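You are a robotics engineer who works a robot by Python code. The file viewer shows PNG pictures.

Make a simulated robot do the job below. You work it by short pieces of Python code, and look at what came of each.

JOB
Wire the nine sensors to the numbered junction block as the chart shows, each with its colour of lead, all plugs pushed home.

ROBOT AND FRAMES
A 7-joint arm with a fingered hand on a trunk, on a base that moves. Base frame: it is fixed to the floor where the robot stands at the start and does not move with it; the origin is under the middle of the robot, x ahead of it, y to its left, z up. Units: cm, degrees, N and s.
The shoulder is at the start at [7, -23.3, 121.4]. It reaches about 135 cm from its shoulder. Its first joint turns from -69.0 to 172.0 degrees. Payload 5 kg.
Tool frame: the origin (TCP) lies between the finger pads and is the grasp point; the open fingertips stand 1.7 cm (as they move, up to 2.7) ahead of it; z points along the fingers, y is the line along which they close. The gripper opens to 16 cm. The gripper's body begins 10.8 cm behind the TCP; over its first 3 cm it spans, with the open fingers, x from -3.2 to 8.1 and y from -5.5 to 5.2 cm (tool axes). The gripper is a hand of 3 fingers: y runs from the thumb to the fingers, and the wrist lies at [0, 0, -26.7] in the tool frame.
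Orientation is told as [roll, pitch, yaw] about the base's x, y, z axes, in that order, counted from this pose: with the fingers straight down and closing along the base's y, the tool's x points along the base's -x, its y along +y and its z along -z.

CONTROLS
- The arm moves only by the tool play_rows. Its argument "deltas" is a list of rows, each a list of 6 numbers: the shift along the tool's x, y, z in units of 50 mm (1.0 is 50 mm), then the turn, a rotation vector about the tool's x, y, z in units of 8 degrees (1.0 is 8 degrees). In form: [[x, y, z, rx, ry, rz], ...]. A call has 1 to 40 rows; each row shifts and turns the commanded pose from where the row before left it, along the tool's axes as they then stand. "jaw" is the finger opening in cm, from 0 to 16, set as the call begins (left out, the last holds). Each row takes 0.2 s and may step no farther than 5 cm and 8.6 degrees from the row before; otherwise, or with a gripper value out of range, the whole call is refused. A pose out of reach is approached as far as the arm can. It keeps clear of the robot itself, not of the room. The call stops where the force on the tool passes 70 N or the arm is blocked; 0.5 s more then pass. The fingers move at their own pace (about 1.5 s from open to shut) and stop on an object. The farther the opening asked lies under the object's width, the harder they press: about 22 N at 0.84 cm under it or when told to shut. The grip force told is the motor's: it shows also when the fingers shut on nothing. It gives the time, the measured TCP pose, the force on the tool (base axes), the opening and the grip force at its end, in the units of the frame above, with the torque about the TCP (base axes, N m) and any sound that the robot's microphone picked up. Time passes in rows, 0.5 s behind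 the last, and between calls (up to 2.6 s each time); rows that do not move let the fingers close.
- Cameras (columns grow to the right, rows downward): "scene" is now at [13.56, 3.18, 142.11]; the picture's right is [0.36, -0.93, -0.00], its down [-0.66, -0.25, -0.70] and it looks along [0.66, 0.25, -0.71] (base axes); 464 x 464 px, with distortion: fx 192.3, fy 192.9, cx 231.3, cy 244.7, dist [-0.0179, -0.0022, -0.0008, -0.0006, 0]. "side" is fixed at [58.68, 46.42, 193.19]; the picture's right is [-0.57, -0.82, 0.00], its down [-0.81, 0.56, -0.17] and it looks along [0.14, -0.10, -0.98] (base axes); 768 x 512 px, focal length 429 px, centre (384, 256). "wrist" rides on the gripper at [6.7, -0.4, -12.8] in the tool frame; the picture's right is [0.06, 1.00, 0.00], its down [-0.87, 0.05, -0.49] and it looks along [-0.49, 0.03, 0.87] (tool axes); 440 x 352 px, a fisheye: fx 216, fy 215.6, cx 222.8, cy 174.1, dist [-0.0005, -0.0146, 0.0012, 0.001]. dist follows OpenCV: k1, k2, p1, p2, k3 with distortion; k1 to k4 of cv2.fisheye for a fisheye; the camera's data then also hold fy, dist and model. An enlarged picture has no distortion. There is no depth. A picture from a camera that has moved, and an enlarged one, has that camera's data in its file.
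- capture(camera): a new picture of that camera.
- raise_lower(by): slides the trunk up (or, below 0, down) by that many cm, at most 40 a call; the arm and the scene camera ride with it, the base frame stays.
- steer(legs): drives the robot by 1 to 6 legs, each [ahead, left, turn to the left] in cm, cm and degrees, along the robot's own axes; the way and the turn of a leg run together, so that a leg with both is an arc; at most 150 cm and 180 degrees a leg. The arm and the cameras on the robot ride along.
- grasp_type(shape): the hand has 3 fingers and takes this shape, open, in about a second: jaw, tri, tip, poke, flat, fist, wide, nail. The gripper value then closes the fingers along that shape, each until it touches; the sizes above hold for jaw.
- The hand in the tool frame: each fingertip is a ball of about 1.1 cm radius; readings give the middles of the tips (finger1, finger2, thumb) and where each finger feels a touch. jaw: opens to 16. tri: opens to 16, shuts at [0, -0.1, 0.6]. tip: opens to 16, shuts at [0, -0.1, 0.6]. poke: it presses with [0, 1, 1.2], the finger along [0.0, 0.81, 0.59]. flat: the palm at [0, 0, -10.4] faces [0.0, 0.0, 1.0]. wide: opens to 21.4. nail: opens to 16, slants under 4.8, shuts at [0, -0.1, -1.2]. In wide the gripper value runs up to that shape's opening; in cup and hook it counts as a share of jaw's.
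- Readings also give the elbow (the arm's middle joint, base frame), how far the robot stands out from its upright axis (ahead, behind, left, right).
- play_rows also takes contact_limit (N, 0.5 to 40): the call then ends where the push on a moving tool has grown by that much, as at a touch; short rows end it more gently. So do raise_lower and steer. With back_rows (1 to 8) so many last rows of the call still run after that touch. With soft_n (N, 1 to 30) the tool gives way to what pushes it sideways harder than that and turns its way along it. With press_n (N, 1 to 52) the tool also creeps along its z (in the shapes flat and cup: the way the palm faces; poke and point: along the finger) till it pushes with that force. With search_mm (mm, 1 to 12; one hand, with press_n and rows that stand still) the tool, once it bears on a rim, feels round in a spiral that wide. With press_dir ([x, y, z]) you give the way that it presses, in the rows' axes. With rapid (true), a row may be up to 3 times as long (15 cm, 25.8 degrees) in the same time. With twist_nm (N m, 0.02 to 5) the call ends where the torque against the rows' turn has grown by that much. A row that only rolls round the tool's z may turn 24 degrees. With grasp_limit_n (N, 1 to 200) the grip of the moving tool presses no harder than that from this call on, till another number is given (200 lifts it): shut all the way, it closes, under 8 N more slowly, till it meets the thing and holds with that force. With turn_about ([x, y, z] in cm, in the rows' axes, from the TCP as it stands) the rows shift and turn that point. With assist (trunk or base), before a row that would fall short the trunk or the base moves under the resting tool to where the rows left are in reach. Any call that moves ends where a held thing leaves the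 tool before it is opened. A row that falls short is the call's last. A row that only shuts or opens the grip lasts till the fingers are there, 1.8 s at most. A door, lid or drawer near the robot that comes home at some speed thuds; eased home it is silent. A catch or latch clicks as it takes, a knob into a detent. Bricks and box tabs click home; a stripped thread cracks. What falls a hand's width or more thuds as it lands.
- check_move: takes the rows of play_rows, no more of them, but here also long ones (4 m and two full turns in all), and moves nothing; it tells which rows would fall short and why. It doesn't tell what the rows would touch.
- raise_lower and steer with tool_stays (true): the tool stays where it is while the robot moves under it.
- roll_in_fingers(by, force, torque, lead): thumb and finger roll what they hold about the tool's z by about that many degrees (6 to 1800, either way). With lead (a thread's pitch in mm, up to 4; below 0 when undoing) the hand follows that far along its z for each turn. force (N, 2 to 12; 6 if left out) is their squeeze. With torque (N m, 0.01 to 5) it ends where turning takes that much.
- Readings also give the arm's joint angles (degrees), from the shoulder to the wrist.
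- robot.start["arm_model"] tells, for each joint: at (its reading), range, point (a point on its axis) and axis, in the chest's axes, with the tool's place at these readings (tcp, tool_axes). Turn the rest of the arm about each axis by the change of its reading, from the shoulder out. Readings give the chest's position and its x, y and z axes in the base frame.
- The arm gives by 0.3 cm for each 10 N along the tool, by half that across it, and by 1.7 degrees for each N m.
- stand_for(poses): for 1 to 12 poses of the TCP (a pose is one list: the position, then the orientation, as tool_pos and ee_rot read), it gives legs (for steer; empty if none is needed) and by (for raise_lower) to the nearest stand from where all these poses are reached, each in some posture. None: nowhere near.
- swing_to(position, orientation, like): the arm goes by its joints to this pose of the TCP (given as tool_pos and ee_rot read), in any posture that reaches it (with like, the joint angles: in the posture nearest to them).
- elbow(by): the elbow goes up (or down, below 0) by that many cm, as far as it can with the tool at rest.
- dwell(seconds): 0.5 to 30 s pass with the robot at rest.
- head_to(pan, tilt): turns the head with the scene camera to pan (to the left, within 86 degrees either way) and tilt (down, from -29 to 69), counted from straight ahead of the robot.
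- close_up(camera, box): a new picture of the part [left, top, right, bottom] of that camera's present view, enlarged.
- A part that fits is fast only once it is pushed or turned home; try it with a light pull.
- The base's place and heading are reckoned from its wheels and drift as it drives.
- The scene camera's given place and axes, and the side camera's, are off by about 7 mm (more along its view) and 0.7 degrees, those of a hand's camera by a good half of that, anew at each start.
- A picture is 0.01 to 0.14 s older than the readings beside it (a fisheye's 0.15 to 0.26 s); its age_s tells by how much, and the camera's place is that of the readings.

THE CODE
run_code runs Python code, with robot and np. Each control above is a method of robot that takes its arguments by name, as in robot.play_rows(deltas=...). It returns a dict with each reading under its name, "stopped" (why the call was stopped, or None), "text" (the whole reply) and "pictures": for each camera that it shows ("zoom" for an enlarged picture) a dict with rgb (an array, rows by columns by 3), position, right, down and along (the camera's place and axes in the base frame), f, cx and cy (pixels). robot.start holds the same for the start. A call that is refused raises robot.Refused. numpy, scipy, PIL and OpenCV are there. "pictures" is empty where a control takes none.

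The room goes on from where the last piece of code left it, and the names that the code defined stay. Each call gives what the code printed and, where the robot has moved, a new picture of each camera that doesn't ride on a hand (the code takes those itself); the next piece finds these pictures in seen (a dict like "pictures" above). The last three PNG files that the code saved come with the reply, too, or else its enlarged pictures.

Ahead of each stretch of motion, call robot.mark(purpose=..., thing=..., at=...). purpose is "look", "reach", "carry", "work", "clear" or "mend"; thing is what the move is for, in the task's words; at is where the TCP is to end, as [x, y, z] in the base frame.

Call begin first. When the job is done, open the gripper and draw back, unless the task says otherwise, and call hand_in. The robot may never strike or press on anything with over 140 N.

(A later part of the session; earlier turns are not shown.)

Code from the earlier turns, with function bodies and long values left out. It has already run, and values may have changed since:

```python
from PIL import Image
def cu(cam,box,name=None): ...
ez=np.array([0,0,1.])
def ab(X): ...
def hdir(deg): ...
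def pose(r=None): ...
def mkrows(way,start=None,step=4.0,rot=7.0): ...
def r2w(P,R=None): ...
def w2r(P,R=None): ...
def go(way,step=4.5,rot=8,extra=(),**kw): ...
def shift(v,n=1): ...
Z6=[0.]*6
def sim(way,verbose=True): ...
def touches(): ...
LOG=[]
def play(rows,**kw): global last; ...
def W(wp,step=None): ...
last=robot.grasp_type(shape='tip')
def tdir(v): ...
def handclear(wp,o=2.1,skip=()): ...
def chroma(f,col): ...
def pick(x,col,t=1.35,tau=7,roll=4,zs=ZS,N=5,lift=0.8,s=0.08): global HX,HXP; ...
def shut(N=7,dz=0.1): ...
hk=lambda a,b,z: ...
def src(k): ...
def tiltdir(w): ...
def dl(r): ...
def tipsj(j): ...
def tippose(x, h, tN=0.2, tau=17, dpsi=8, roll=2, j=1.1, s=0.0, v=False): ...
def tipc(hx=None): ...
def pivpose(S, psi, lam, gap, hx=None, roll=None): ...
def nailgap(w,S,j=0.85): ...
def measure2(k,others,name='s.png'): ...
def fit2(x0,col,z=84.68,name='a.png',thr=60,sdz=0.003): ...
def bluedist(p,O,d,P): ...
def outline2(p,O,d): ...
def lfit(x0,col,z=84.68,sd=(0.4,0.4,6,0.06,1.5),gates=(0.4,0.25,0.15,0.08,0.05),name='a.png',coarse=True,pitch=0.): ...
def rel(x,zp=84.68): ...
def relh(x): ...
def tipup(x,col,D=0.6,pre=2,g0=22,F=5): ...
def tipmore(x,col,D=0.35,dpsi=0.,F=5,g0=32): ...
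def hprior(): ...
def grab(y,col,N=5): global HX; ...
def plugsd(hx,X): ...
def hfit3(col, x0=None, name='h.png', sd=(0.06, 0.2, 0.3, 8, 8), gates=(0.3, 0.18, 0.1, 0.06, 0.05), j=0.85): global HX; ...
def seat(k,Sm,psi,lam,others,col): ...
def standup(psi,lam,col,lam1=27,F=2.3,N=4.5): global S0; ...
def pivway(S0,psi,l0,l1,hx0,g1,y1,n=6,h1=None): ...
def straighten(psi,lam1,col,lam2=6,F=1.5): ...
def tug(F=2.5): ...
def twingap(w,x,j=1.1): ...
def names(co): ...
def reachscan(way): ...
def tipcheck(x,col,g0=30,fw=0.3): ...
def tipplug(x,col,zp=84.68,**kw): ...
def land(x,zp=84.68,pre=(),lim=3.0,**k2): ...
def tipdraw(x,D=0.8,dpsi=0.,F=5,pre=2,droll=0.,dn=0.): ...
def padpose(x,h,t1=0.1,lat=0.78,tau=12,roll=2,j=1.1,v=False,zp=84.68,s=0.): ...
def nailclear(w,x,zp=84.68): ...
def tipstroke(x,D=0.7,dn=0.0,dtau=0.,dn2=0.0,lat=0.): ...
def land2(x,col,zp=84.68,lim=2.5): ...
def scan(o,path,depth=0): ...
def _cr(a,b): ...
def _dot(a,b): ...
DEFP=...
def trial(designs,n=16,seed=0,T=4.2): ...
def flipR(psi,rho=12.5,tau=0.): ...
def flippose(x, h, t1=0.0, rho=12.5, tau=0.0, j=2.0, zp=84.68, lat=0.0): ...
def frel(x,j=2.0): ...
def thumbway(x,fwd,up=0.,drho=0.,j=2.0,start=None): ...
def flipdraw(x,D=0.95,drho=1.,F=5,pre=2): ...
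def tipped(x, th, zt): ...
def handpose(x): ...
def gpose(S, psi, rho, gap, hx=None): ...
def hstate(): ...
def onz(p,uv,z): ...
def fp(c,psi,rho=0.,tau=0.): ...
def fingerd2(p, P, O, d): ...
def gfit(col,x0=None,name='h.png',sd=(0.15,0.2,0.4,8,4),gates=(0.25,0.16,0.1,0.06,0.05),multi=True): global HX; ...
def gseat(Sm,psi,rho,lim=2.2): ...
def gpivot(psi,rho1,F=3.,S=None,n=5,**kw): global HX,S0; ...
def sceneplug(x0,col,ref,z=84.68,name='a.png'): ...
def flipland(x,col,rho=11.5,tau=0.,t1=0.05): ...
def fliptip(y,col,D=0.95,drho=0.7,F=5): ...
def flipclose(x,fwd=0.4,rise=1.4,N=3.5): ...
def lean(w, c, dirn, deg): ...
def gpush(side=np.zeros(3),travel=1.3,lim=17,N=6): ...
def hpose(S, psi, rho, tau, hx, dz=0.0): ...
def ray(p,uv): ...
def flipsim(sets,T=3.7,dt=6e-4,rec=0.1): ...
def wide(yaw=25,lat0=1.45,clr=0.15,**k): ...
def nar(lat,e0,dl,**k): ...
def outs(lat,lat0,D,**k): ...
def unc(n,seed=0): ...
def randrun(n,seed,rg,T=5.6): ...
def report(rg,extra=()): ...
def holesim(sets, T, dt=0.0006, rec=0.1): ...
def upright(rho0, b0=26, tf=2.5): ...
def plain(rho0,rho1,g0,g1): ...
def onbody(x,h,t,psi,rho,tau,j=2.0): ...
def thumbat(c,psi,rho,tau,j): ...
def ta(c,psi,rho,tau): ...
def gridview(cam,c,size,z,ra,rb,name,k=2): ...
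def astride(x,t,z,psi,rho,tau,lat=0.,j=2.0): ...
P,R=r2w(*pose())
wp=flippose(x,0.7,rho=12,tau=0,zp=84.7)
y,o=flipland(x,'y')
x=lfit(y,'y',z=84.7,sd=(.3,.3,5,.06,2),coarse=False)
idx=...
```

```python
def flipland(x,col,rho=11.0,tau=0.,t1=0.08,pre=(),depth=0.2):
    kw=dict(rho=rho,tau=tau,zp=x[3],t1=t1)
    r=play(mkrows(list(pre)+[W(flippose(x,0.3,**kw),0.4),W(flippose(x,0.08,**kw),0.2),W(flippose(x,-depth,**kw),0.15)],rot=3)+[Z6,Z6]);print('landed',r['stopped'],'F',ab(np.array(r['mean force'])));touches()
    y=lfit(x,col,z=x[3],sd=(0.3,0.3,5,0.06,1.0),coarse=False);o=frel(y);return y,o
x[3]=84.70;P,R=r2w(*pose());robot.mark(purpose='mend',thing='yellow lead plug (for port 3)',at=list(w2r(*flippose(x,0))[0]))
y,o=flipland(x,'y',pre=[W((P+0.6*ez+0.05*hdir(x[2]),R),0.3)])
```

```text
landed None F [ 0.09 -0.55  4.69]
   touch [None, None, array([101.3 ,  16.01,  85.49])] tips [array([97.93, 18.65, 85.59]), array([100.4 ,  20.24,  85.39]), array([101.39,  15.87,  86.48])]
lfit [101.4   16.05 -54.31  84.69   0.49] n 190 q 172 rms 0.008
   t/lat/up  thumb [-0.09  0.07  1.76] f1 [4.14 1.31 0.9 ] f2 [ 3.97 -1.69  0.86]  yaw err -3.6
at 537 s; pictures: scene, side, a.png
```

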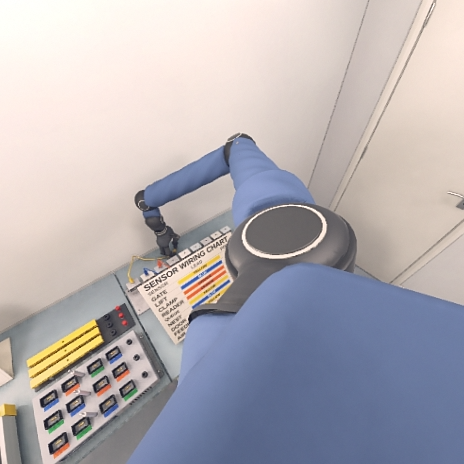

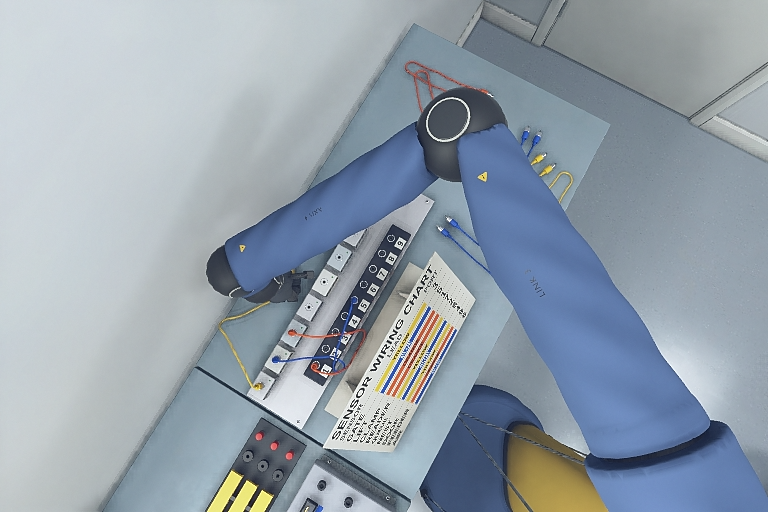

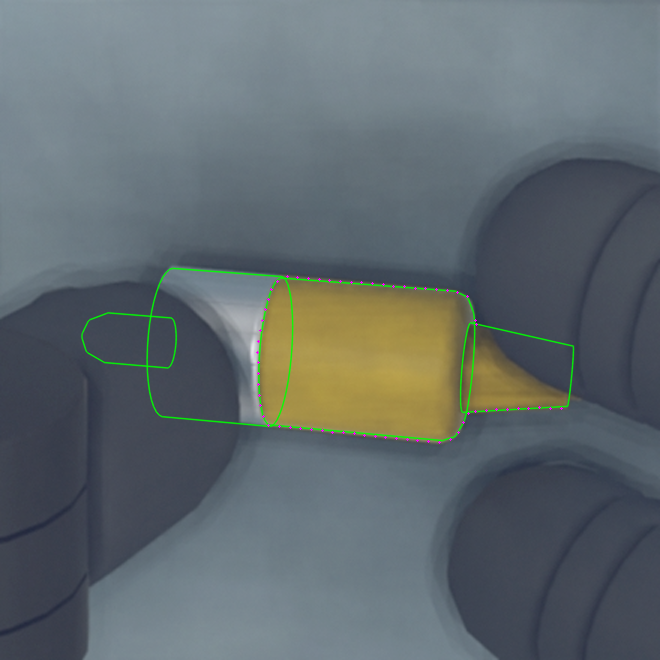

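```python
robot.mark(purpose='reach',thing='yellow lead plug (for port 3)',at=list(last['tool_pos']))
def fliptip(y,col,D=0.85,drho=0.7,F=5,pre=1):
    flipdraw(y,D,drho,F,pre=pre);x_=tipped(y,24,y[3]-0.73);z=lfit(x_,col,z=x_[3],pitch=x_[4],sd=(0.3,0.3,6,0.1,10),coarse=False);o=frel(z)
    good=o[:2,2].mean()<-0.55 and abs(o[:2,1].mean())<0.4 and o[2,0]>-0.15 and abs(o[2,1])<0.4;print('good',good);return z,good
z,good=fliptip(y,'y')
```

```text
draw None F fwd -0.5 lat 0.1 up 0.5 pinch ab [101.44  17.31  85.83] psi -173.0 tilt -5.0 roll -13.7
   touch [array([99.38, 17.79, 85.16]), array([100.68,  18.61,  84.97]), array([101.62,  15.77,  85.49])] tips [array([98.41, 17.91, 85.37]), array([100.92,  19.49,  85.18]), array([101.99,  15.06,  86.27])]
lfit [101.56  15.84 -58.56  84.84   3.2 ] n 174 q 124 rms 0.028
   t/lat/up  thumb [-0.8   0.03  1.38] f1 [3.35 1.59 0.69] f2 [ 3.42 -1.41  0.66]  yaw err 0.7
good False
at 539 s; pictures: scene, side, a.png
```

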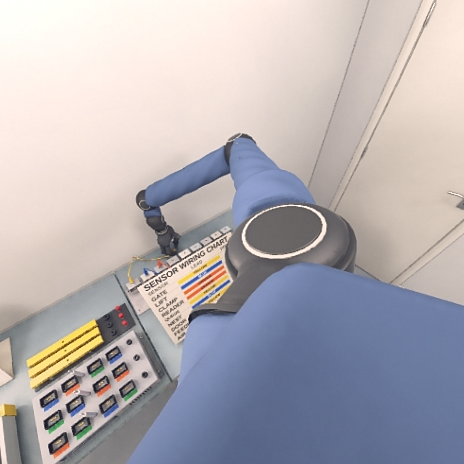

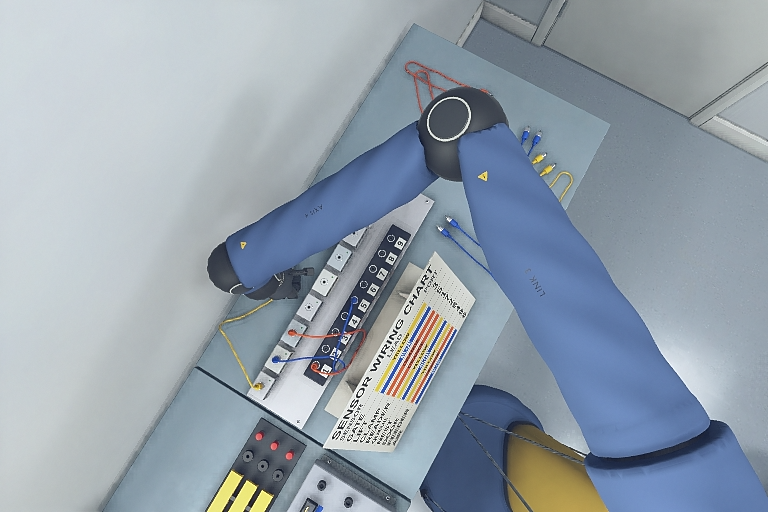

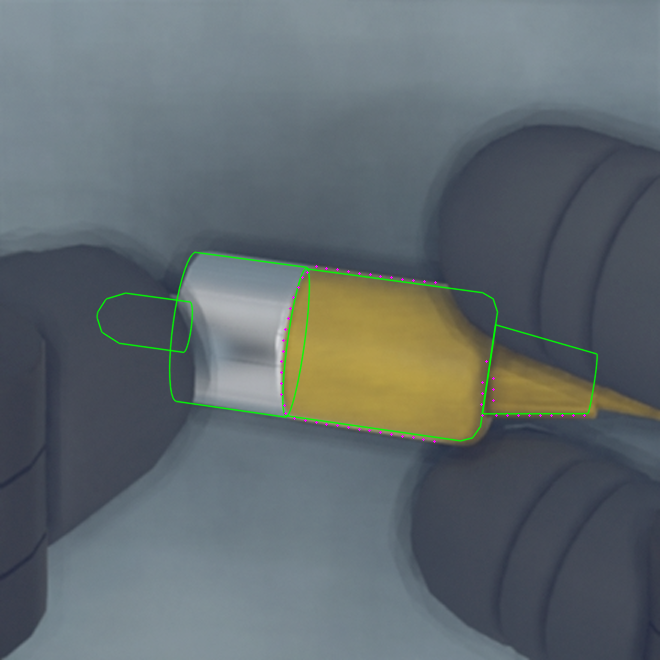

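```python
print(DEFP);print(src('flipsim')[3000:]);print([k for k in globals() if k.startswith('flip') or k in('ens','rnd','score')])
for i in (109,110,111,126,127,128): l=LOG[i];print(i,l['time'],ab(r2w(np.array(l['tool_pos']))).round(2),l['ee_rot'],l['ft_force'],l['fingertips'])
p=robot.capture(camera='wrist')['pictures']['wrist'];Image.fromarray(p['rgb']).resize((880,704),Image.LANCZOS).save('w.png')
```

```text
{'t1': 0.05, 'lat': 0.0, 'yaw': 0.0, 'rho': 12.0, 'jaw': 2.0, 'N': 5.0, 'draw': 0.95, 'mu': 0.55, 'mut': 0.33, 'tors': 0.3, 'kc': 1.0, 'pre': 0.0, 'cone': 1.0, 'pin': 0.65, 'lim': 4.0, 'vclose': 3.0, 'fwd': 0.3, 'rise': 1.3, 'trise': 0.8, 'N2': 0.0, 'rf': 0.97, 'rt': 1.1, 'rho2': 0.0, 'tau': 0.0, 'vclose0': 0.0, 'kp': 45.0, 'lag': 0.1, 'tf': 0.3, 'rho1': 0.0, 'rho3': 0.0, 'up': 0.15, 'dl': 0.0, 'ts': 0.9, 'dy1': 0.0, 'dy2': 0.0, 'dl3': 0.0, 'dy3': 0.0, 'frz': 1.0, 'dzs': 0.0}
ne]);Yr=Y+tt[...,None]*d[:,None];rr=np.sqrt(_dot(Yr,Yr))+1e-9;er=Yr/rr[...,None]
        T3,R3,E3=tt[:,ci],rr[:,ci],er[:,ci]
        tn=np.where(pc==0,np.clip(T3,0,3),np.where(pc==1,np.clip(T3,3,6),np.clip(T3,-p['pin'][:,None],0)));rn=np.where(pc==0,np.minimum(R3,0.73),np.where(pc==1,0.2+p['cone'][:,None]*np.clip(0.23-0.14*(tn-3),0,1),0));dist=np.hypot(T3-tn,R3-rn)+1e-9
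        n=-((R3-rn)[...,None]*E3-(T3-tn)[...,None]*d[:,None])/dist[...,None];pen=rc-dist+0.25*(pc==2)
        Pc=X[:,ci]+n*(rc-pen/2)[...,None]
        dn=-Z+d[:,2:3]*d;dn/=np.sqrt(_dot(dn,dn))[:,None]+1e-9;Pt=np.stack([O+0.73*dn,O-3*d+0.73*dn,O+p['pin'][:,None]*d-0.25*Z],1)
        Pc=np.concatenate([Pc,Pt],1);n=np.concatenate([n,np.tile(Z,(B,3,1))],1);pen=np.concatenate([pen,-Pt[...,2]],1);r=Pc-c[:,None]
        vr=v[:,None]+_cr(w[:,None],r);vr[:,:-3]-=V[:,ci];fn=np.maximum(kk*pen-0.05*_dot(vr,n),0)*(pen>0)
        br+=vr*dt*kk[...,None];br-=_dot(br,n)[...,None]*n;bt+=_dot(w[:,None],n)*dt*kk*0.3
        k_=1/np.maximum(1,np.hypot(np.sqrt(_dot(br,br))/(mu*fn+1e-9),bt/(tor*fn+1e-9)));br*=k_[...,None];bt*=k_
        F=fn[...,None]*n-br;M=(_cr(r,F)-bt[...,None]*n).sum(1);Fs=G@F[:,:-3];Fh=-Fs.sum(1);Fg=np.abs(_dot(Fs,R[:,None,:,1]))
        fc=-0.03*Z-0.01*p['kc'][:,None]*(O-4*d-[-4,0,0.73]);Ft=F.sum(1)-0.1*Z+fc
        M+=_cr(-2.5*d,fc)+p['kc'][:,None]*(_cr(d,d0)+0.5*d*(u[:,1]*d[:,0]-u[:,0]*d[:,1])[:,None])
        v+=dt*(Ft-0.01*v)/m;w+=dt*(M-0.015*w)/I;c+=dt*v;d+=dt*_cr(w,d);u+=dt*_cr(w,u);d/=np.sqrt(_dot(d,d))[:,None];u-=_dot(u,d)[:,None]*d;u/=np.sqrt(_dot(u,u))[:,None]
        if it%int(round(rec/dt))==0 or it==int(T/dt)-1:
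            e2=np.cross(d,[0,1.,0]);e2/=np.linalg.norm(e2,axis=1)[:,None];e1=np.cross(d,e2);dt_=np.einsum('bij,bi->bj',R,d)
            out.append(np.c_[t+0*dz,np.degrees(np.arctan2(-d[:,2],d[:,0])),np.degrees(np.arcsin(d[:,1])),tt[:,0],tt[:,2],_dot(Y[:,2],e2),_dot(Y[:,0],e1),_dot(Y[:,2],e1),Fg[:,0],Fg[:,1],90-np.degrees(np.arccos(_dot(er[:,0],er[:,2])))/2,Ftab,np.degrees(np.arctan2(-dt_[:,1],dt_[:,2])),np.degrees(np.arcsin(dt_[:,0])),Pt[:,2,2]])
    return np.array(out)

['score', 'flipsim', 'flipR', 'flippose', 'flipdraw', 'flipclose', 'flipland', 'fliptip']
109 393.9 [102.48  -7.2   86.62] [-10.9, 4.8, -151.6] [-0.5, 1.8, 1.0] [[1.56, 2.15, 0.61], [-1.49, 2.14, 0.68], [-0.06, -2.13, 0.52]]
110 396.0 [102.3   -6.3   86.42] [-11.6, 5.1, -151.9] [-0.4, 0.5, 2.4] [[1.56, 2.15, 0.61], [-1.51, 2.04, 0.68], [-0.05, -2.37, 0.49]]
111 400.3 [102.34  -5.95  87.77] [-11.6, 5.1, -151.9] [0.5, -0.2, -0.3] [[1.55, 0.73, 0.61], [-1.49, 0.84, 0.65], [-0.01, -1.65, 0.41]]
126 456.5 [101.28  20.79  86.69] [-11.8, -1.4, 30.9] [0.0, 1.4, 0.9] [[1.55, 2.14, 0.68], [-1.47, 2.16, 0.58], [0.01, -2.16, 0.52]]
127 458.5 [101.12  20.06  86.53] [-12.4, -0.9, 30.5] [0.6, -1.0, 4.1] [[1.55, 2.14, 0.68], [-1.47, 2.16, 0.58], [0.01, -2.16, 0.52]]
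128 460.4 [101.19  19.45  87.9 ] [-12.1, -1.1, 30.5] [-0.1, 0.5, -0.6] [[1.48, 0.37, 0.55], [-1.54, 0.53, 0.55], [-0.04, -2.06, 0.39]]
at 539 s; pictures: w.png
```

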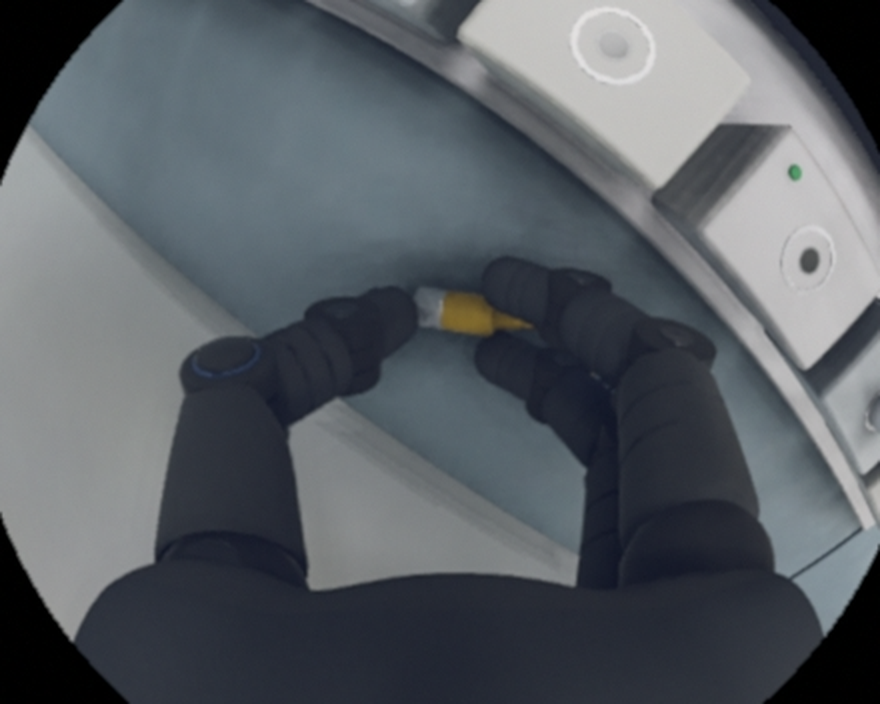

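```python
s_=src('flipsim').replace("(0.2 if t>t0 else 1.2)","(p['gain'] if t>t0 else 1.2)").replace("        v+=dt*(Ft","        M[:,1]-=p['kb']*np.maximum(-d[:,2]-p['b0'],0)+p['m0']*np.tanh(-d[:,2]*30)\n        v+=dt*(Ft").replace('def flipsim','def flipsim2')
DEFP.update(gain=0.1,kb=0.,b0=0.15,m0=0.,ts=0.3);exec(s_)
import itertools,time
rng=np.random.default_rng(0);cases=list(itertools.product((-0.09,0.05,0.2,0.35),(0.6,0.95),(0,-0.2),(2,5,8)));envs=[dict(),dict(mut=0.5),dict(mut=0.5,kb=6),dict(mut=0.5,m0=1.5),dict(mut=0.33,kb=12),dict(mut=0.6,mu=0.7,kb=12)]
sets=[dict(t1=t1,draw=D,dzs=dz,N=N,rho=11,**e) for t1,D,dz,N in cases for e in envs];t_=time.time();o=flipsim2(sets,T=1.8);print(time.time()-t_)
E=o[-1].reshape(len(cases),len(envs),-1)
for c,e in zip(cases,E): print(c,'pitch',e[:,1].round(0),'t thumb',e[:,3].round(2),'Ftab',e[:,11].round(0))
```

```text
18.282609462738037
(-0.09, 0.6, 0, 2) pitch [20. 20.  0.  0.  0.  0.] t thumb [ 0.19  0.19 -0.68 -0.69 -0.69 -0.67] Ftab [0. 0. 0. 0. 0. 0.]
(-0.09, 0.6, 0, 5) pitch [24. 24. 22. 21. 18. 20.] t thumb [0.32 0.32 0.27 0.21 0.11 0.2 ] Ftab [0. 0. 0. 0. 0. 0.]
(-0.09, 0.6, 0, 8) pitch [25. 25. 23. 23. 22. 22.] t thumb [0.32 0.32 0.27 0.27 0.23 0.23] Ftab [0. 0. 0. 0. 0. 0.]
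(-0.09, 0.6, -0.2, 2) pitch [23. 23. 17.  0.  8. 16.] t thumb [ 0.33  0.33  0.06 -0.7  -0.34  0.  ] Ftab [0. 0. 0. 0. 0. 0.]
(-0.09, 0.6, -0.2, 5) pitch [24. 24. 22. 22. 20. 21.] t thumb [0.32 0.32 0.27 0.27 0.17 0.23] Ftab [0. 0. 0. 0. 0. 0.]
(-0.09, 0.6, -0.2, 8) pitch [25. 25. 23. 23. 22. 22.] t thumb [0.31 0.31 0.27 0.27 0.23 0.23] Ftab [0. 0. 0. 0. 0. 0.]
(-0.09, 0.95, 0, 2) pitch [-0. 10. -0. -0. -0. -0.] t thumb [-0.86 -0.34 -0.87 -0.84 -0.86 -0.87] Ftab [0. 0. 0. 0. 0. 0.]
(-0.09, 0.95, 0, 5) pitch [33. 33. 21. 20. 15. 18.] t thumb [ 0.35  0.35 -0.16 -0.17 -0.23 -0.18] Ftab [0. 0. 0. 0. 0. 0.]
(-0.09, 0.95, 0, 8) pitch [33. 33. 31. 32. 26. 28.] t thumb [0.3  0.3  0.22 0.27 0.01 0.11] Ftab [0. 0. 0. 0. 0. 0.]
(-0.09, 0.95, -0.2, 2) pitch [23. 23.  8. -0. -0. -0.] t thumb [-0.09 -0.09 -0.43 -0.79 -0.8  -0.82] Ftab [0. 0. 0. 0. 0. 0.]
(-0.09, 0.95, -0.2, 5) pitch [33. 33. 27. 28. 18. 20.] t thumb [ 0.33  0.33  0.08  0.13 -0.2  -0.17] Ftab [0. 0. 0. 0. 0. 0.]
(-0.09, 0.95, -0.2, 8) pitch [33. 33. 31. 32. 27. 29.] t thumb [0.28 0.28 0.24 0.25 0.07 0.18] Ftab [0. 0. 0. 0. 0. 0.]
(0.05, 0.6, 0, 2) pitch [20. 20. 13.  0. 10. 12.] t thumb [ 0.32  0.32  0.03 -0.55 -0.09  0.  ] Ftab [0. 0. 0. 0. 0. 0.]
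(0.05, 0.6, 0, 5) pitch [22. 22. 20. 18. 17. 19.] t thumb [0.42 0.42 0.34 0.26 0.21 0.3 ] Ftab [0. 0. 0. 0. 0. 0.]
(0.05, 0.6, 0, 8) pitch [23. 23. 21. 21. 20. 20.] t thumb [0.4  0.4  0.36 0.35 0.32 0.32] Ftab [0. 0. 0. 0. 0. 0.]
(0.05, 0.6, -0.2, 2) pitch [22. 22. 16.  0. 14. 15.] t thumb [ 0.44  0.44  0.18 -0.55  0.07  0.13] Ftab [0. 0. 0. 0. 0. 0.]
(0.05, 0.6, -0.2, 5) pitch [23. 23. 21. 21. 18. 20.] t thumb [0.41 0.41 0.37 0.35 0.26 0.34] Ftab [0. 0. 0. 0. 0. 0.]
(0.05, 0.6, -0.2, 8) pitch [23. 23. 21. 21. 20. 20.] t thumb [0.39 0.39 0.35 0.34 0.32 0.32] Ftab [0. 0. 0. 0. 0. 0.]
(0.05, 0.95, 0, 2) pitch [-0.  0. -0. -0. -0. -0.] t thumb [-0.8  -0.75 -0.87 -0.84 -0.86 -0.87] Ftab [0. 0. 0. 0. 0. 0.]
(0.05, 0.95, 0, 5) pitch [32. 32. 23. 23. 15. 17.] t thumb [ 0.49  0.49  0.08  0.05 -0.23 -0.17] Ftab [0. 0. 0. 0. 0. 0.]
(0.05, 0.95, 0, 8) pitch [32. 32. 29. 31. 24. 26.] t thumb [0.44 0.44 0.29 0.37 0.11 0.21] Ftab [0. 0. 0. 0. 0. 0.]
(0.05, 0.95, -0.2, 2) pitch [25. 25.  9. -0. -0. -0.] t thumb [ 0.16  0.16 -0.4  -0.78 -0.8  -0.8 ] Ftab [0. 0. 0. 0. 0. 0.]
(0.05, 0.95, -0.2, 5) pitch [32. 32. 25. 26. 17. 23.] t thumb [ 0.47  0.47  0.17  0.21 -0.18  0.08] Ftab [0. 0. 0. 0. 0. 0.]
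(0.05, 0.95, -0.2, 8) pitch [32. 32. 30. 31. 26. 28.] t thumb [0.42 0.42 0.33 0.39 0.15 0.27] Ftab [0. 0. 0. 0. 0. 0.]
(0.2, 0.6, 0, 2) pitch [19. 19. 13.  0. 11. 12.] t thumb [ 0.44  0.44  0.17 -0.39  0.1   0.15] Ftab [0. 0. 0. 0. 0. 0.]
(0.2, 0.6, 0, 5) pitch [21. 21. 18. 15. 16. 18.] t thumb [0.54 0.54 0.41 0.3  0.31 0.41] Ftab [0. 0. 0. 0. 0. 0.]
(0.2, 0.6, 0, 8) pitch [21. 21. 20. 19. 18. 19.] t thumb [0.5  0.5  0.47 0.46 0.41 0.44] Ftab [0. 0. 0. 0. 0. 0.]
(0.2, 0.6, -0.2, 2) pitch [21. 21. 15.  9. 13. 14.] t thumb [0.56 0.56 0.28 0.02 0.19 0.26] Ftab [0. 0. 0. 0. 0. 0.]
(0.2, 0.6, -0.2, 5) pitch [21. 21. 19. 17. 17. 19.] t thumb [0.53 0.53 0.45 0.38 0.35 0.46] Ftab [0. 0. 0. 0. 0. 0.]
(0.2, 0.6, -0.2, 8) pitch [21. 21. 20. 19. 19. 19.] t thumb [0.49 0.49 0.46 0.45 0.43 0.43] Ftab [0. 0. 0. 0. 0. 0.]
(0.2, 0.95, 0, 2) pitch [0. 0. 0. 0. 0. 0.] t thumb [-0.73 -0.72 -0.74 -0.75 -0.73 -0.72] Ftab [0. 0. 0. 0. 0. 0.]
(0.2, 0.95, 0, 5) pitch [30. 30. 22. 21. 18. 20.] t thumb [0.56 0.56 0.19 0.14 0.04 0.11] Ftab [0. 0. 0. 0. 0. 0.]
(0.2, 0.95, 0, 8) pitch [31. 31. 26. 27. 22. 25.] t thumb [0.58 0.58 0.36 0.4  0.2  0.32] Ftab [0. 0. 0. 0. 0. 0.]
(0.2, 0.95, -0.2, 2) pitch [25. 25.  0.  0.  0.  0.] t thumb [ 0.34  0.34 -0.75 -0.75 -0.75 -0.72] Ftab [0. 0. 0. 0. 0. 0.]
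(0.2, 0.95, -0.2, 5) pitch [31. 31. 24. 24. 20. 22.] t thumb [0.6  0.6  0.26 0.26 0.11 0.19] Ftab [0. 0. 0. 0. 0. 0.]
(0.2, 0.95, -0.2, 8) pitch [31. 31. 27. 28. 23. 26.] t thumb [0.56 0.56 0.39 0.44 0.24 0.36] Ftab [0. 0. 0. 0. 0. 0.]
(0.35, 0.6, 0, 2) pitch [19. 18. 12.  0. 11. 12.] t thumb [ 0.42  0.43  0.15 -0.38  0.07  0.15] Ftab [0. 0. 0. 0. 0. 0.]
(0.35, 0.6, 0, 5) pitch [21. 21. 17. 13. 15. 17.] t thumb [0.63 0.64 0.45 0.31 0.35 0.47] Ftab [0. 0. 0. 0. 0. 0.]
(0.35, 0.6, 0, 8) pitch [21. 21. 18. 17. 17. 18.] t thumb [0.64 0.63 0.54 0.47 0.45 0.57] Ftab [0. 0. 0. 0. 0. 0.]
(0.35, 0.6, -0.2, 2) pitch [19. 19. 15.  8. 13. 14.] t thumb [ 0.46  0.47  0.29 -0.    0.18  0.29] Ftab [0. 0. 0. 0. 0. 0.]
(0.35, 0.6, -0.2, 5) pitch [21. 21. 18. 15. 16. 18.] t thumb [0.63 0.63 0.49 0.38 0.39 0.52] Ftab [0. 0. 0. 0. 0. 0.]
(0.35, 0.6, -0.2, 8) pitch [21. 21. 19. 17. 17. 18.] t thumb [0.63 0.62 0.55 0.5  0.47 0.56] Ftab [0. 0. 0. 0. 0. 0.]
(0.35, 0.95, 0, 2) pitch [-0.  0.  0.  0. -0.  0.] t thumb [-0.75 -0.71 -0.73 -0.74 -0.77 -0.7 ] Ftab [0. 0. 0. 0. 0. 0.]
(0.35, 0.95, 0, 5) pitch [28. 28. 21. 19. 17. 19.] t thumb [0.57 0.57 0.24 0.17 0.09 0.19] Ftab [0. 0. 0. 0. 0. 0.]
(0.35, 0.95, 0, 8) pitch [30. 30. 24. 24. 21. 23.] t thumb [0.64 0.64 0.4  0.41 0.26 0.38] Ftab [0. 0. 0. 0. 0. 0.]
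(0.35, 0.95, -0.2, 2) pitch [25. 25.  0.  0.  0.  0.] t thumb [ 0.31  0.33 -0.74 -0.74 -0.76 -0.7 ] Ftab [0. 0. 0. 0. 0. 0.]
(0.35, 0.95, -0.2, 5) pitch [29. 29. 22. 22. 19. 20.] t thumb [0.61 0.61 0.31 0.28 0.16 0.26] Ftab [0. 0. 0. 0. 0. 0.]
(0.35, 0.95, -0.2, 8) pitch [31. 30. 25. 25. 22. 24.] t thumb [0.65 0.65 0.43 0.45 0.29 0.43] Ftab [0. 0. 0. 0. 0. 0.]
at 539 s; pictures: none, as the robot has not moved
```

```python
x=lfit(y,'y',z=84.72,sd=(.3,.3,5,.06,2),coarse=False);x[3]=84.70
P,R=r2w(*pose());robot.mark(purpose='mend',thing='yellow lead plug (for port 3)',at=list(w2r(*flippose(x,0))[0]))
go([W((P+0.65*ez,R),0.33),W(flippose(x,0.35,rho=10.5,tau=1,zp=x[3],t1=0.2),0.4)],rot=3)
x=lfit(x,'y',z=84.70,sd=(.3,.3,5,.06,.5),coarse=False);frel(x)
```

```text
lfit [101.57  15.92 -55.6   84.74  -2.44] n 153 q 139 rms 0.008
t 540.5 stopped: None
  tool_pos [83.61, 57.26, 87.12] | ee_rot [-10.5, -0.9, 59.3] | ft_force [0.0, 0.0, 0.2] | torque [0.02, -0.03, -0.01] | opening 1.93 | grip_force 0.1 | fingertips [[1.45, 2.03, 0.62], [-1.44, 2.11, 0.72], [-0.02, -2.19, 0.55]] | joint angles [70.6, 67.6, -97.5, 96.1, -68.3, -20.5, 20.9] | elbow [72.28, 22.27, 140.94]
  * joints allow a turn about the tool's z of [150.0, -190.0]
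   pinch ab [100.84  18.02  86.63] psi -170.8 tilt -5.4 roll -11.9 elbow ab [ 75.  -9. 141.] chart 19.6 wall 6.9
lfit [101.57  15.96 -51.82  84.72   0.14] n 188 q 166 rms 0.009
   t/lat/up  thumb [0.07 0.16 2.27] f1 [4.31 1.38 1.44] f2 [ 4.14 -1.62  1.46]  yaw err -3.9
at 541 s; pictures: scene, side, a.png
```

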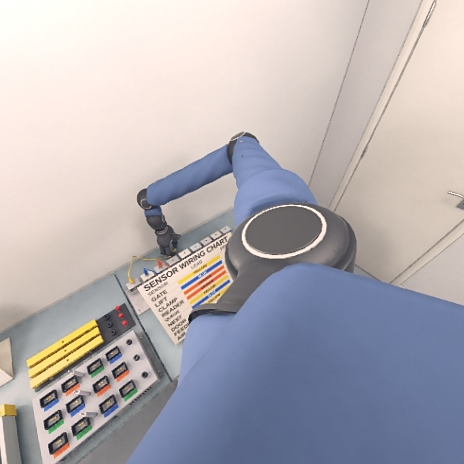

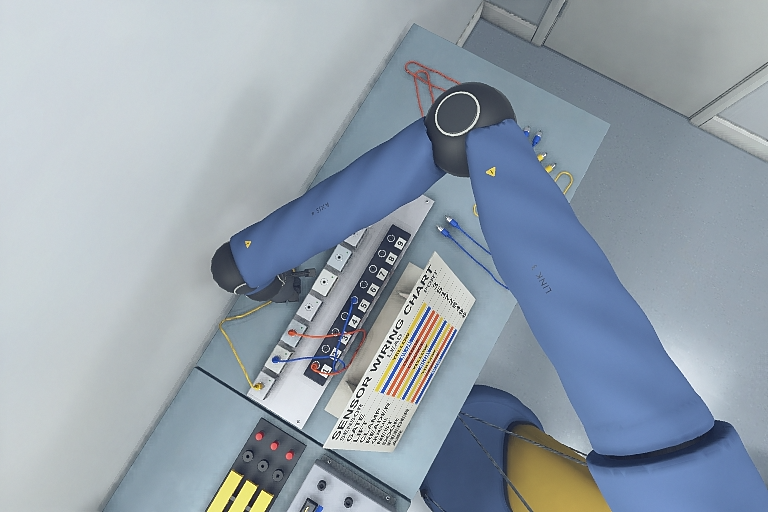

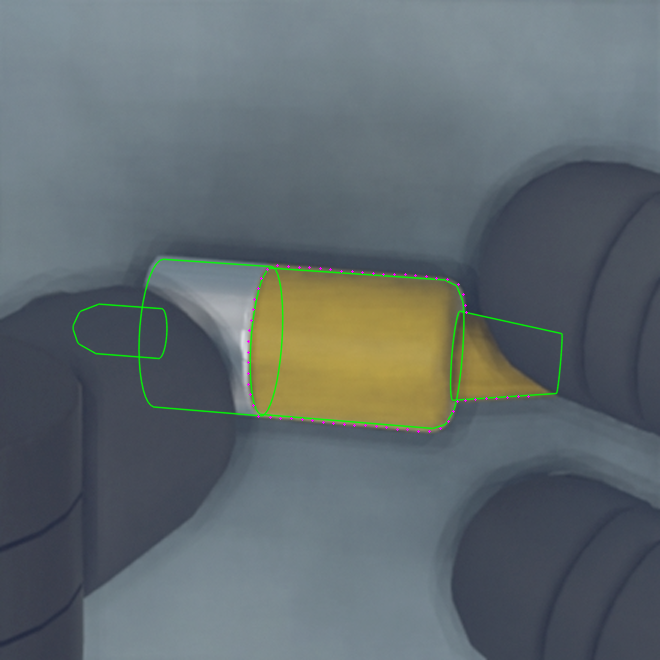

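```python
def flipland(x,col,rho=10.5,tau=0.,t1=0.22,pre=(),depth=0.33):
    kw=dict(rho=rho,tau=tau,zp=x[3],t1=t1)
    r=play(mkrows(list(pre)+[W(flippose(x,0.22,**kw),0.4),W(flippose(x,-depth,**kw),0.19)],rot=3)+[Z6,Z6]);print('landed',r['stopped'],'F',ab(np.array(r['mean force'])));touches()
    y=lfit(x,col,z=x[3],sd=(0.3,0.3,5,0.06,1.0),coarse=False);o=frel(y);return y,o
def fliptip(y,col,D=0.8,dz=-0.17,drho=0.,F=8,pre=1):
    n=5;rows=[Z6]*pre+mkrows([W(thumbway(y,0.4*D,0.1*dz,0.4*drho),D/n*1.03),W(thumbway(y,D,dz,drho),D/n*1.1)],rot=3)
    r=play(rows,press_n=F,press_dir=tdir(-ez));f=np.array(r['ft_force']);print('draw',r['stopped'],'F fwd %.1f lat %.1f up %.1f'%(f@hdir(y[2]),f@hdir(y[2]-90),f[2]));touches()
    x_=tipped(y,26,y[3]-0.73);z=lfit(x_,col,z=x_[3],pitch=x_[4],sd=(0.3,0.3,6,0.1,10),coarse=False);o=frel(z)
    good=o[:2,2].mean()<-0.55 and abs(o[:2,1].mean())<0.4 and o[2,0]>-0.15 and abs(o[2,1])<0.4;print('good',good);return z,good
x[2]-=1.2;y,o=flipland(x,'y',tau=1)
if abs(o[2,1])<0.22 and 0.03<o[2,0]<0.42 and last['touch'][0] is None and last['touch'][1] is None:
    robot.mark(purpose='reach',thing='yellow lead plug (for port 3)',at=list(last['tool_pos']));z,good=fliptip(y,'y')
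```

```text
landed None F [ 1.07 -0.33  7.65]
   touch [None, None, array([101.37,  16.11,  85.49])] tips [array([97.94, 18.6 , 85.48]), array([100.21,  20.39,  85.43]), array([101.55,  16.1 ,  86.54])]
lfit [101.6   15.81 -52.39  84.72   1.12] n 177 q 150 rms 0.011
   t/lat/up  thumb [ 0.28 -0.19  1.67] f1 [4.46 1.25 0.88] f2 [ 4.45 -1.75  0.92]  yaw err -0.8
draw None F fwd -2.7 lat 0.0 up 7.3
   touch [None, None, array([101.7 ,  15.83,  85.57])] tips [array([98.4 , 18.11, 85.48]), array([100.68,  19.89,  85.44]), array([101.91,  15.72,  86.39])]
lfit [101.7   15.52 -60.16  84.9    1.4 ] n 189 q 93 rms 0.033
   t/lat/up  thumb [-0.06 -0.36  1.48] f1 [3.89 1.63 0.71] f2 [ 4.29 -1.34  0.77]  yaw err 6.9
good False
at 544 s; pictures: scene, side, a.png
```

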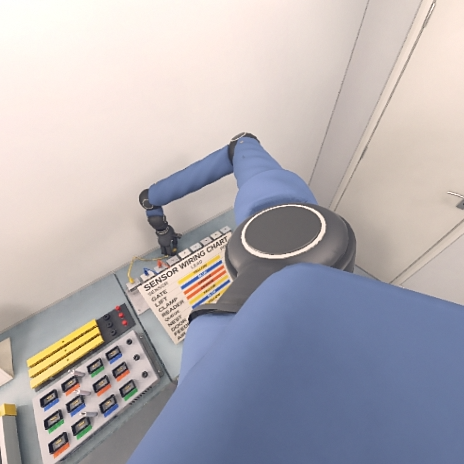

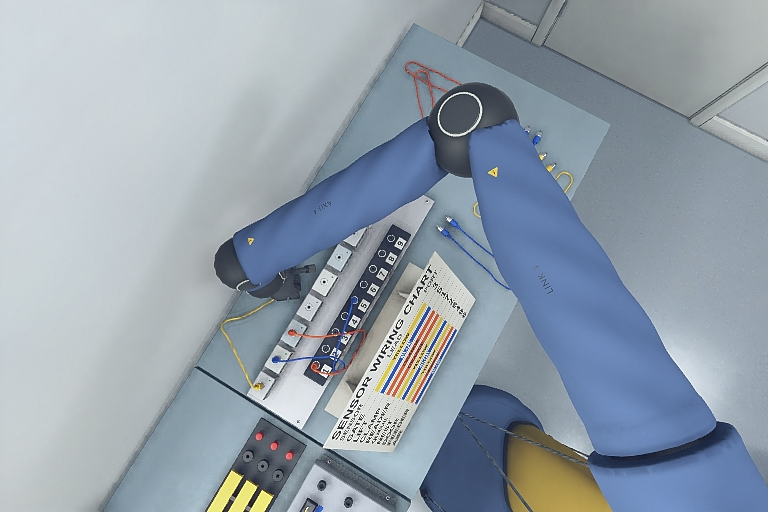

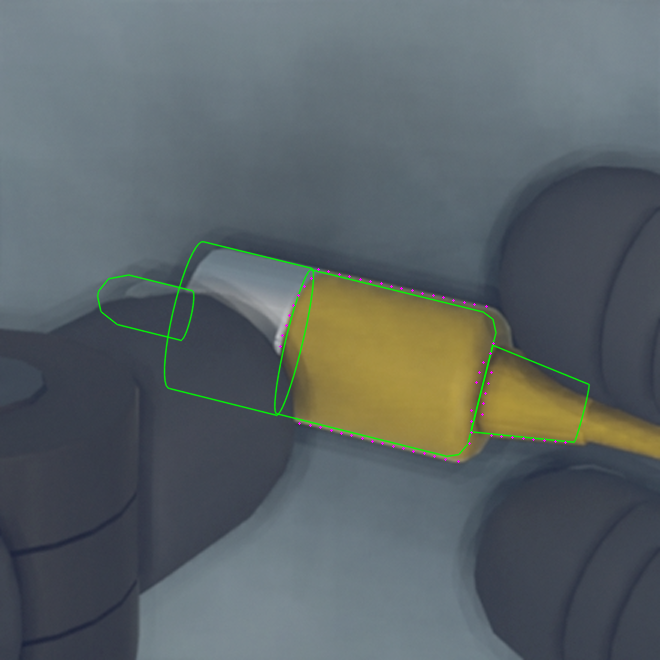

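```python
def tipfit(y,col,ths=(10,16,22,28)):
    import io,contextlib;best=None
    for th in ths:
        x_=tipped(y,th,y[3]-0.73);f=io.StringIO()
        try:
            with contextlib.redirect_stdout(f): z=lfit(x_,col,z=x_[3],pitch=x_[4],sd=(0.3,0.3,6,0.06,6),coarse=False,name=None)
        except ValueError: continue
        q=float(f.getvalue().split(' q ')[1].split()[0])
        if best is None or q>best[0]: best=(q,z)
    z=lfit(best[1],col,z=best[1][3],pitch=best[1][4],sd=(0.3,0.3,6,0.06,6),coarse=False);return z,frel(z)
z,o=tipfit(y,'y');print(last['fingertips'])
```

```text
lfit [101.71  15.72 -54.37  84.73 -11.71] n 157 q 143 rms 0.008
   t/lat/up  thumb [ 0.12 -0.24  1.66] f1 [ 3.97  1.35 -0.02] f2 [ 4.07 -1.65  0.  ]  yaw err 1.1
[[1.45, 2.03, 0.62], [-1.44, 2.11, 0.72], [0.07, -2.08, 0.5]]
at 544 s; pictures: a.png
```

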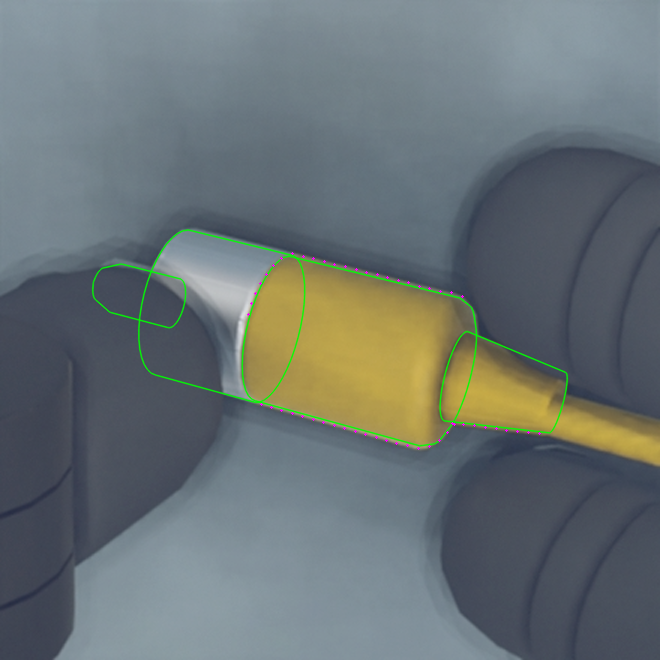

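```python
Image.fromarray(cu('wrist',[200,110,340,250])['rgb']).resize((880,880),Image.LANCZOS).save('w.png')
im=cu('side',[215,255,315,355])['rgb'];Image.fromarray((255*(im/255.)**0.7).astype(np.uint8)).save('z.png')
im=cu('scene',[120,215,200,295])['rgb'];Image.fromarray(im).resize((800,800),Image.LANCZOS).save('z2.png')
```

```text
at 544 s; pictures: w.png, z.png, z2.png
```

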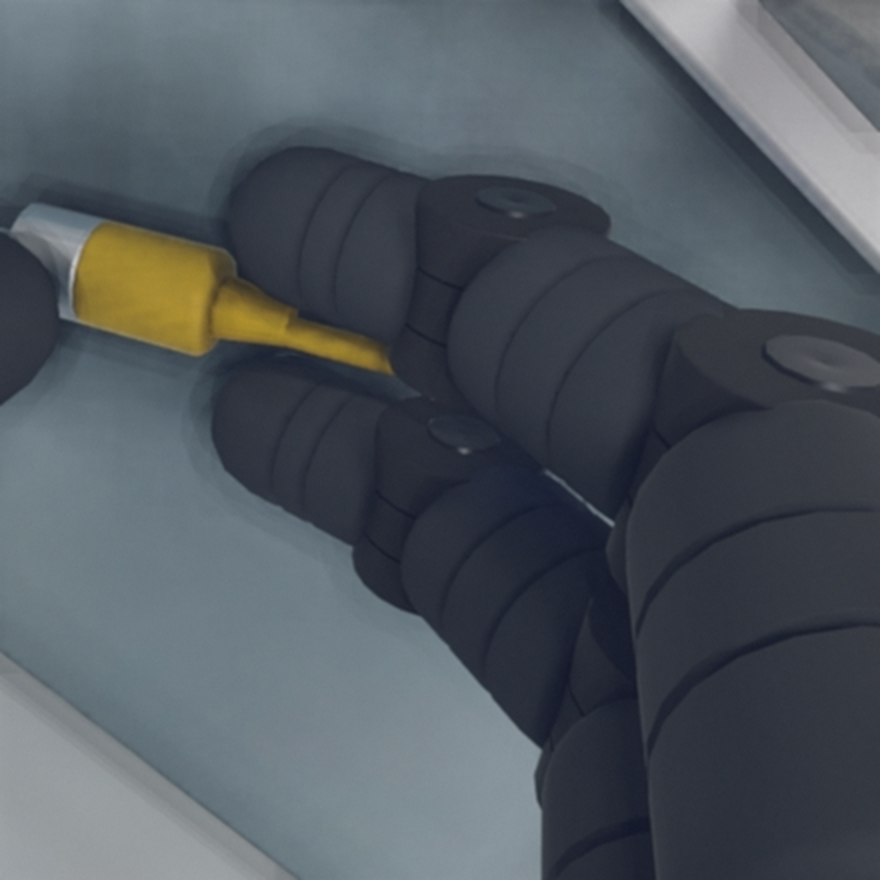

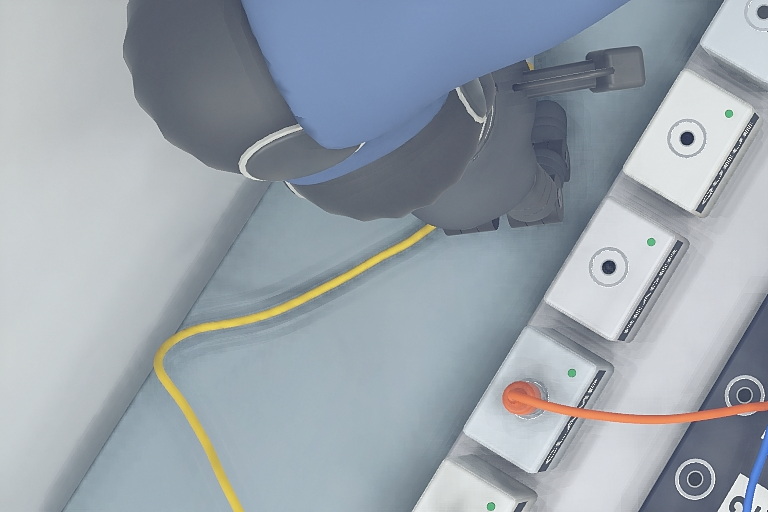

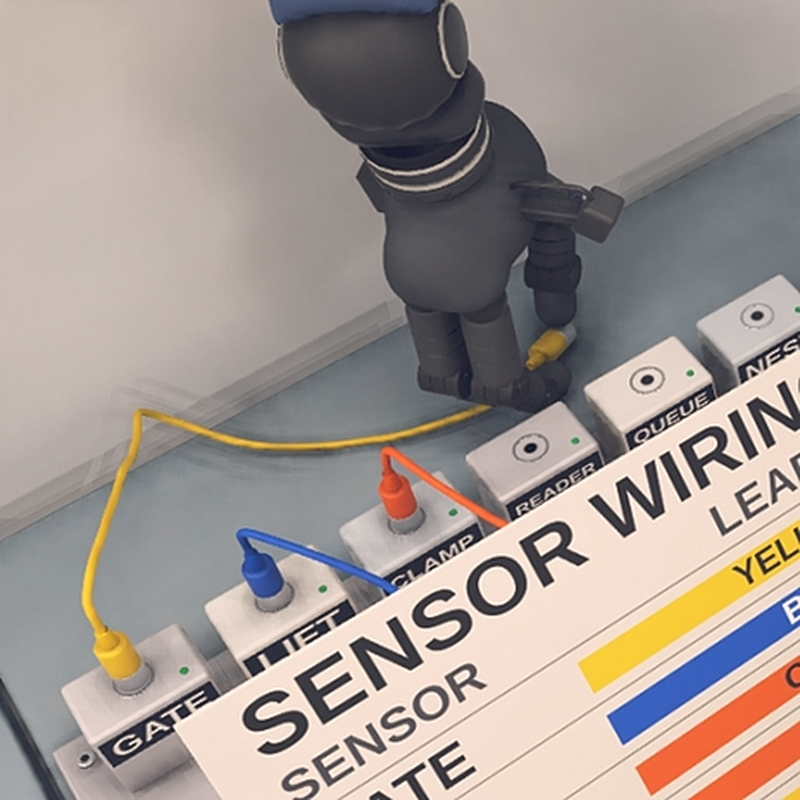

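```python
def drawmore(y,D,dz,F,drho=0.,lat=0.,pre=2):
    P,R=thumbway(y,D,dz,drho);n=max(2,int(round(D/0.14)));rows=shift(-(F-last['ft_force'][2])/24*ez,pre)+mkrows([W((P+lat*hdir(y[2]-90),R),np.hypot(D,dz)/n*1.1)],rot=1.5)
    r=play(rows,press_n=F,press_dir=tdir(-ez));f=np.array(r['ft_force']);print('draw',r['stopped'],'F fwd %.1f lat %.1f up %.1f'%(f@hdir(y[2]),f@hdir(y[2]-90),f[2]));touches()
drawmore(z,0.45,-0.08,12.5,drho=-1.5,lat=0.12)
z,o=tipfit(y,'y',(14,20,26,32))
```

```text
draw None F fwd 0.4 lat -2.3 up 12.7
   touch [None, None, array([101.82,  15.44,  85.35])] tips [array([98.52, 17.66, 85.34]), array([100.79,  19.47,  85.43]), array([102.15,  15.28,  86.19])]
lfit [101.52  15.52 -56.49  84.66 -21.97] n 184 q 161 rms 0.010
   t/lat/up  thumb [ 0.01 -0.37  1.63] f1 [ 3.48  1.37 -0.63] f2 [ 3.7  -1.62 -0.66]  yaw err 3.4
at 545 s; pictures: scene, side, a.png
```

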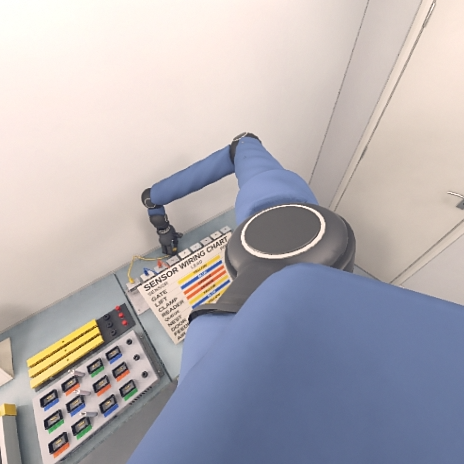

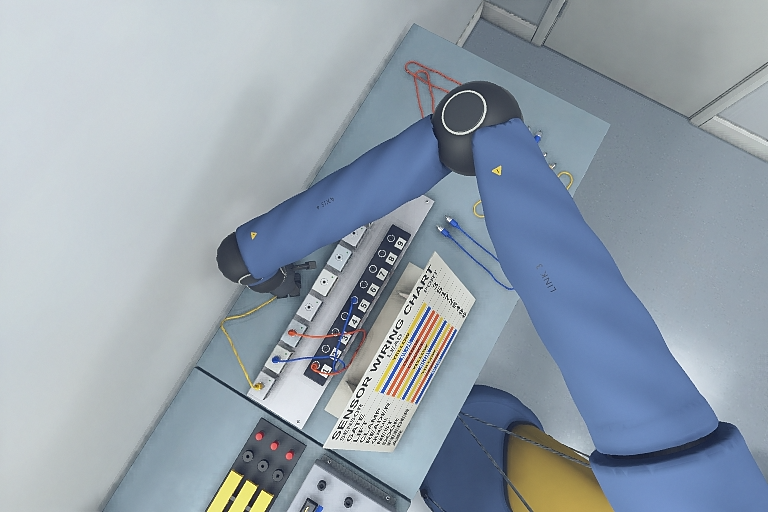

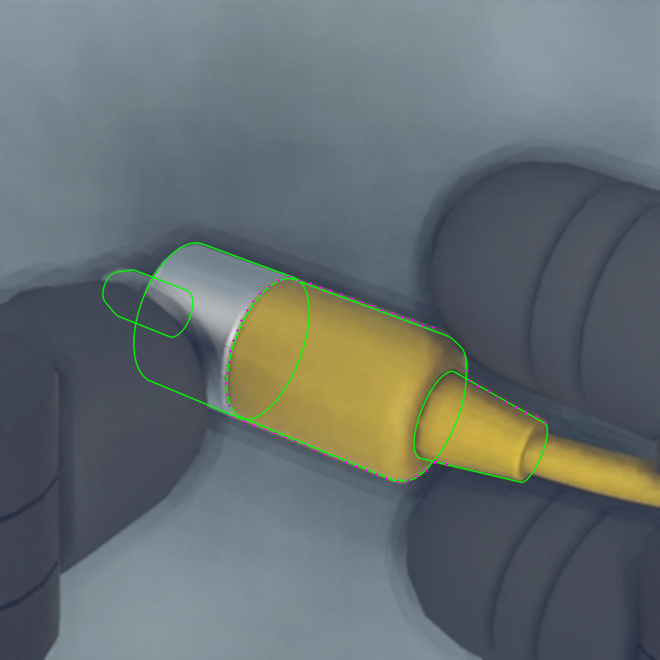

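```python
P,R=r2w(*pose());r=play(mkrows([W((P+0.45*hdir(z[2]-90)+0.05*hdir(z[2]),R),0.15)]),press_n=10,press_dir=tdir(-ez));f=np.array(r['ft_force']);print('F fwd %.1f lat %.1f up %.1f'%(f@hdir(z[2]),f@hdir(z[2]-90),f[2]));touches()
z=lfit(z,'y',z=z[3],pitch=z[4],sd=(0.3,0.3,6,0.06,6),coarse=False);o=frel(z)
```

```text
F fwd 0.5 lat -2.2 up 11.1
   touch [None, None, array([101.79,  15.09,  85.31])] tips [array([98.31, 17.28, 85.33]), array([100.57,  19.12,  85.31]), array([101.93,  14.91,  86.18])]
lfit [101.45  15.33 -51.85  84.64 -21.93] n 178 q 146 rms 0.012
   t/lat/up  thumb [-0.06 -0.09  1.67] f1 [ 3.53  1.32 -0.63] f2 [ 3.52 -1.68 -0.57]  yaw err -1.3
at 547 s; pictures: scene, side, a.png
```

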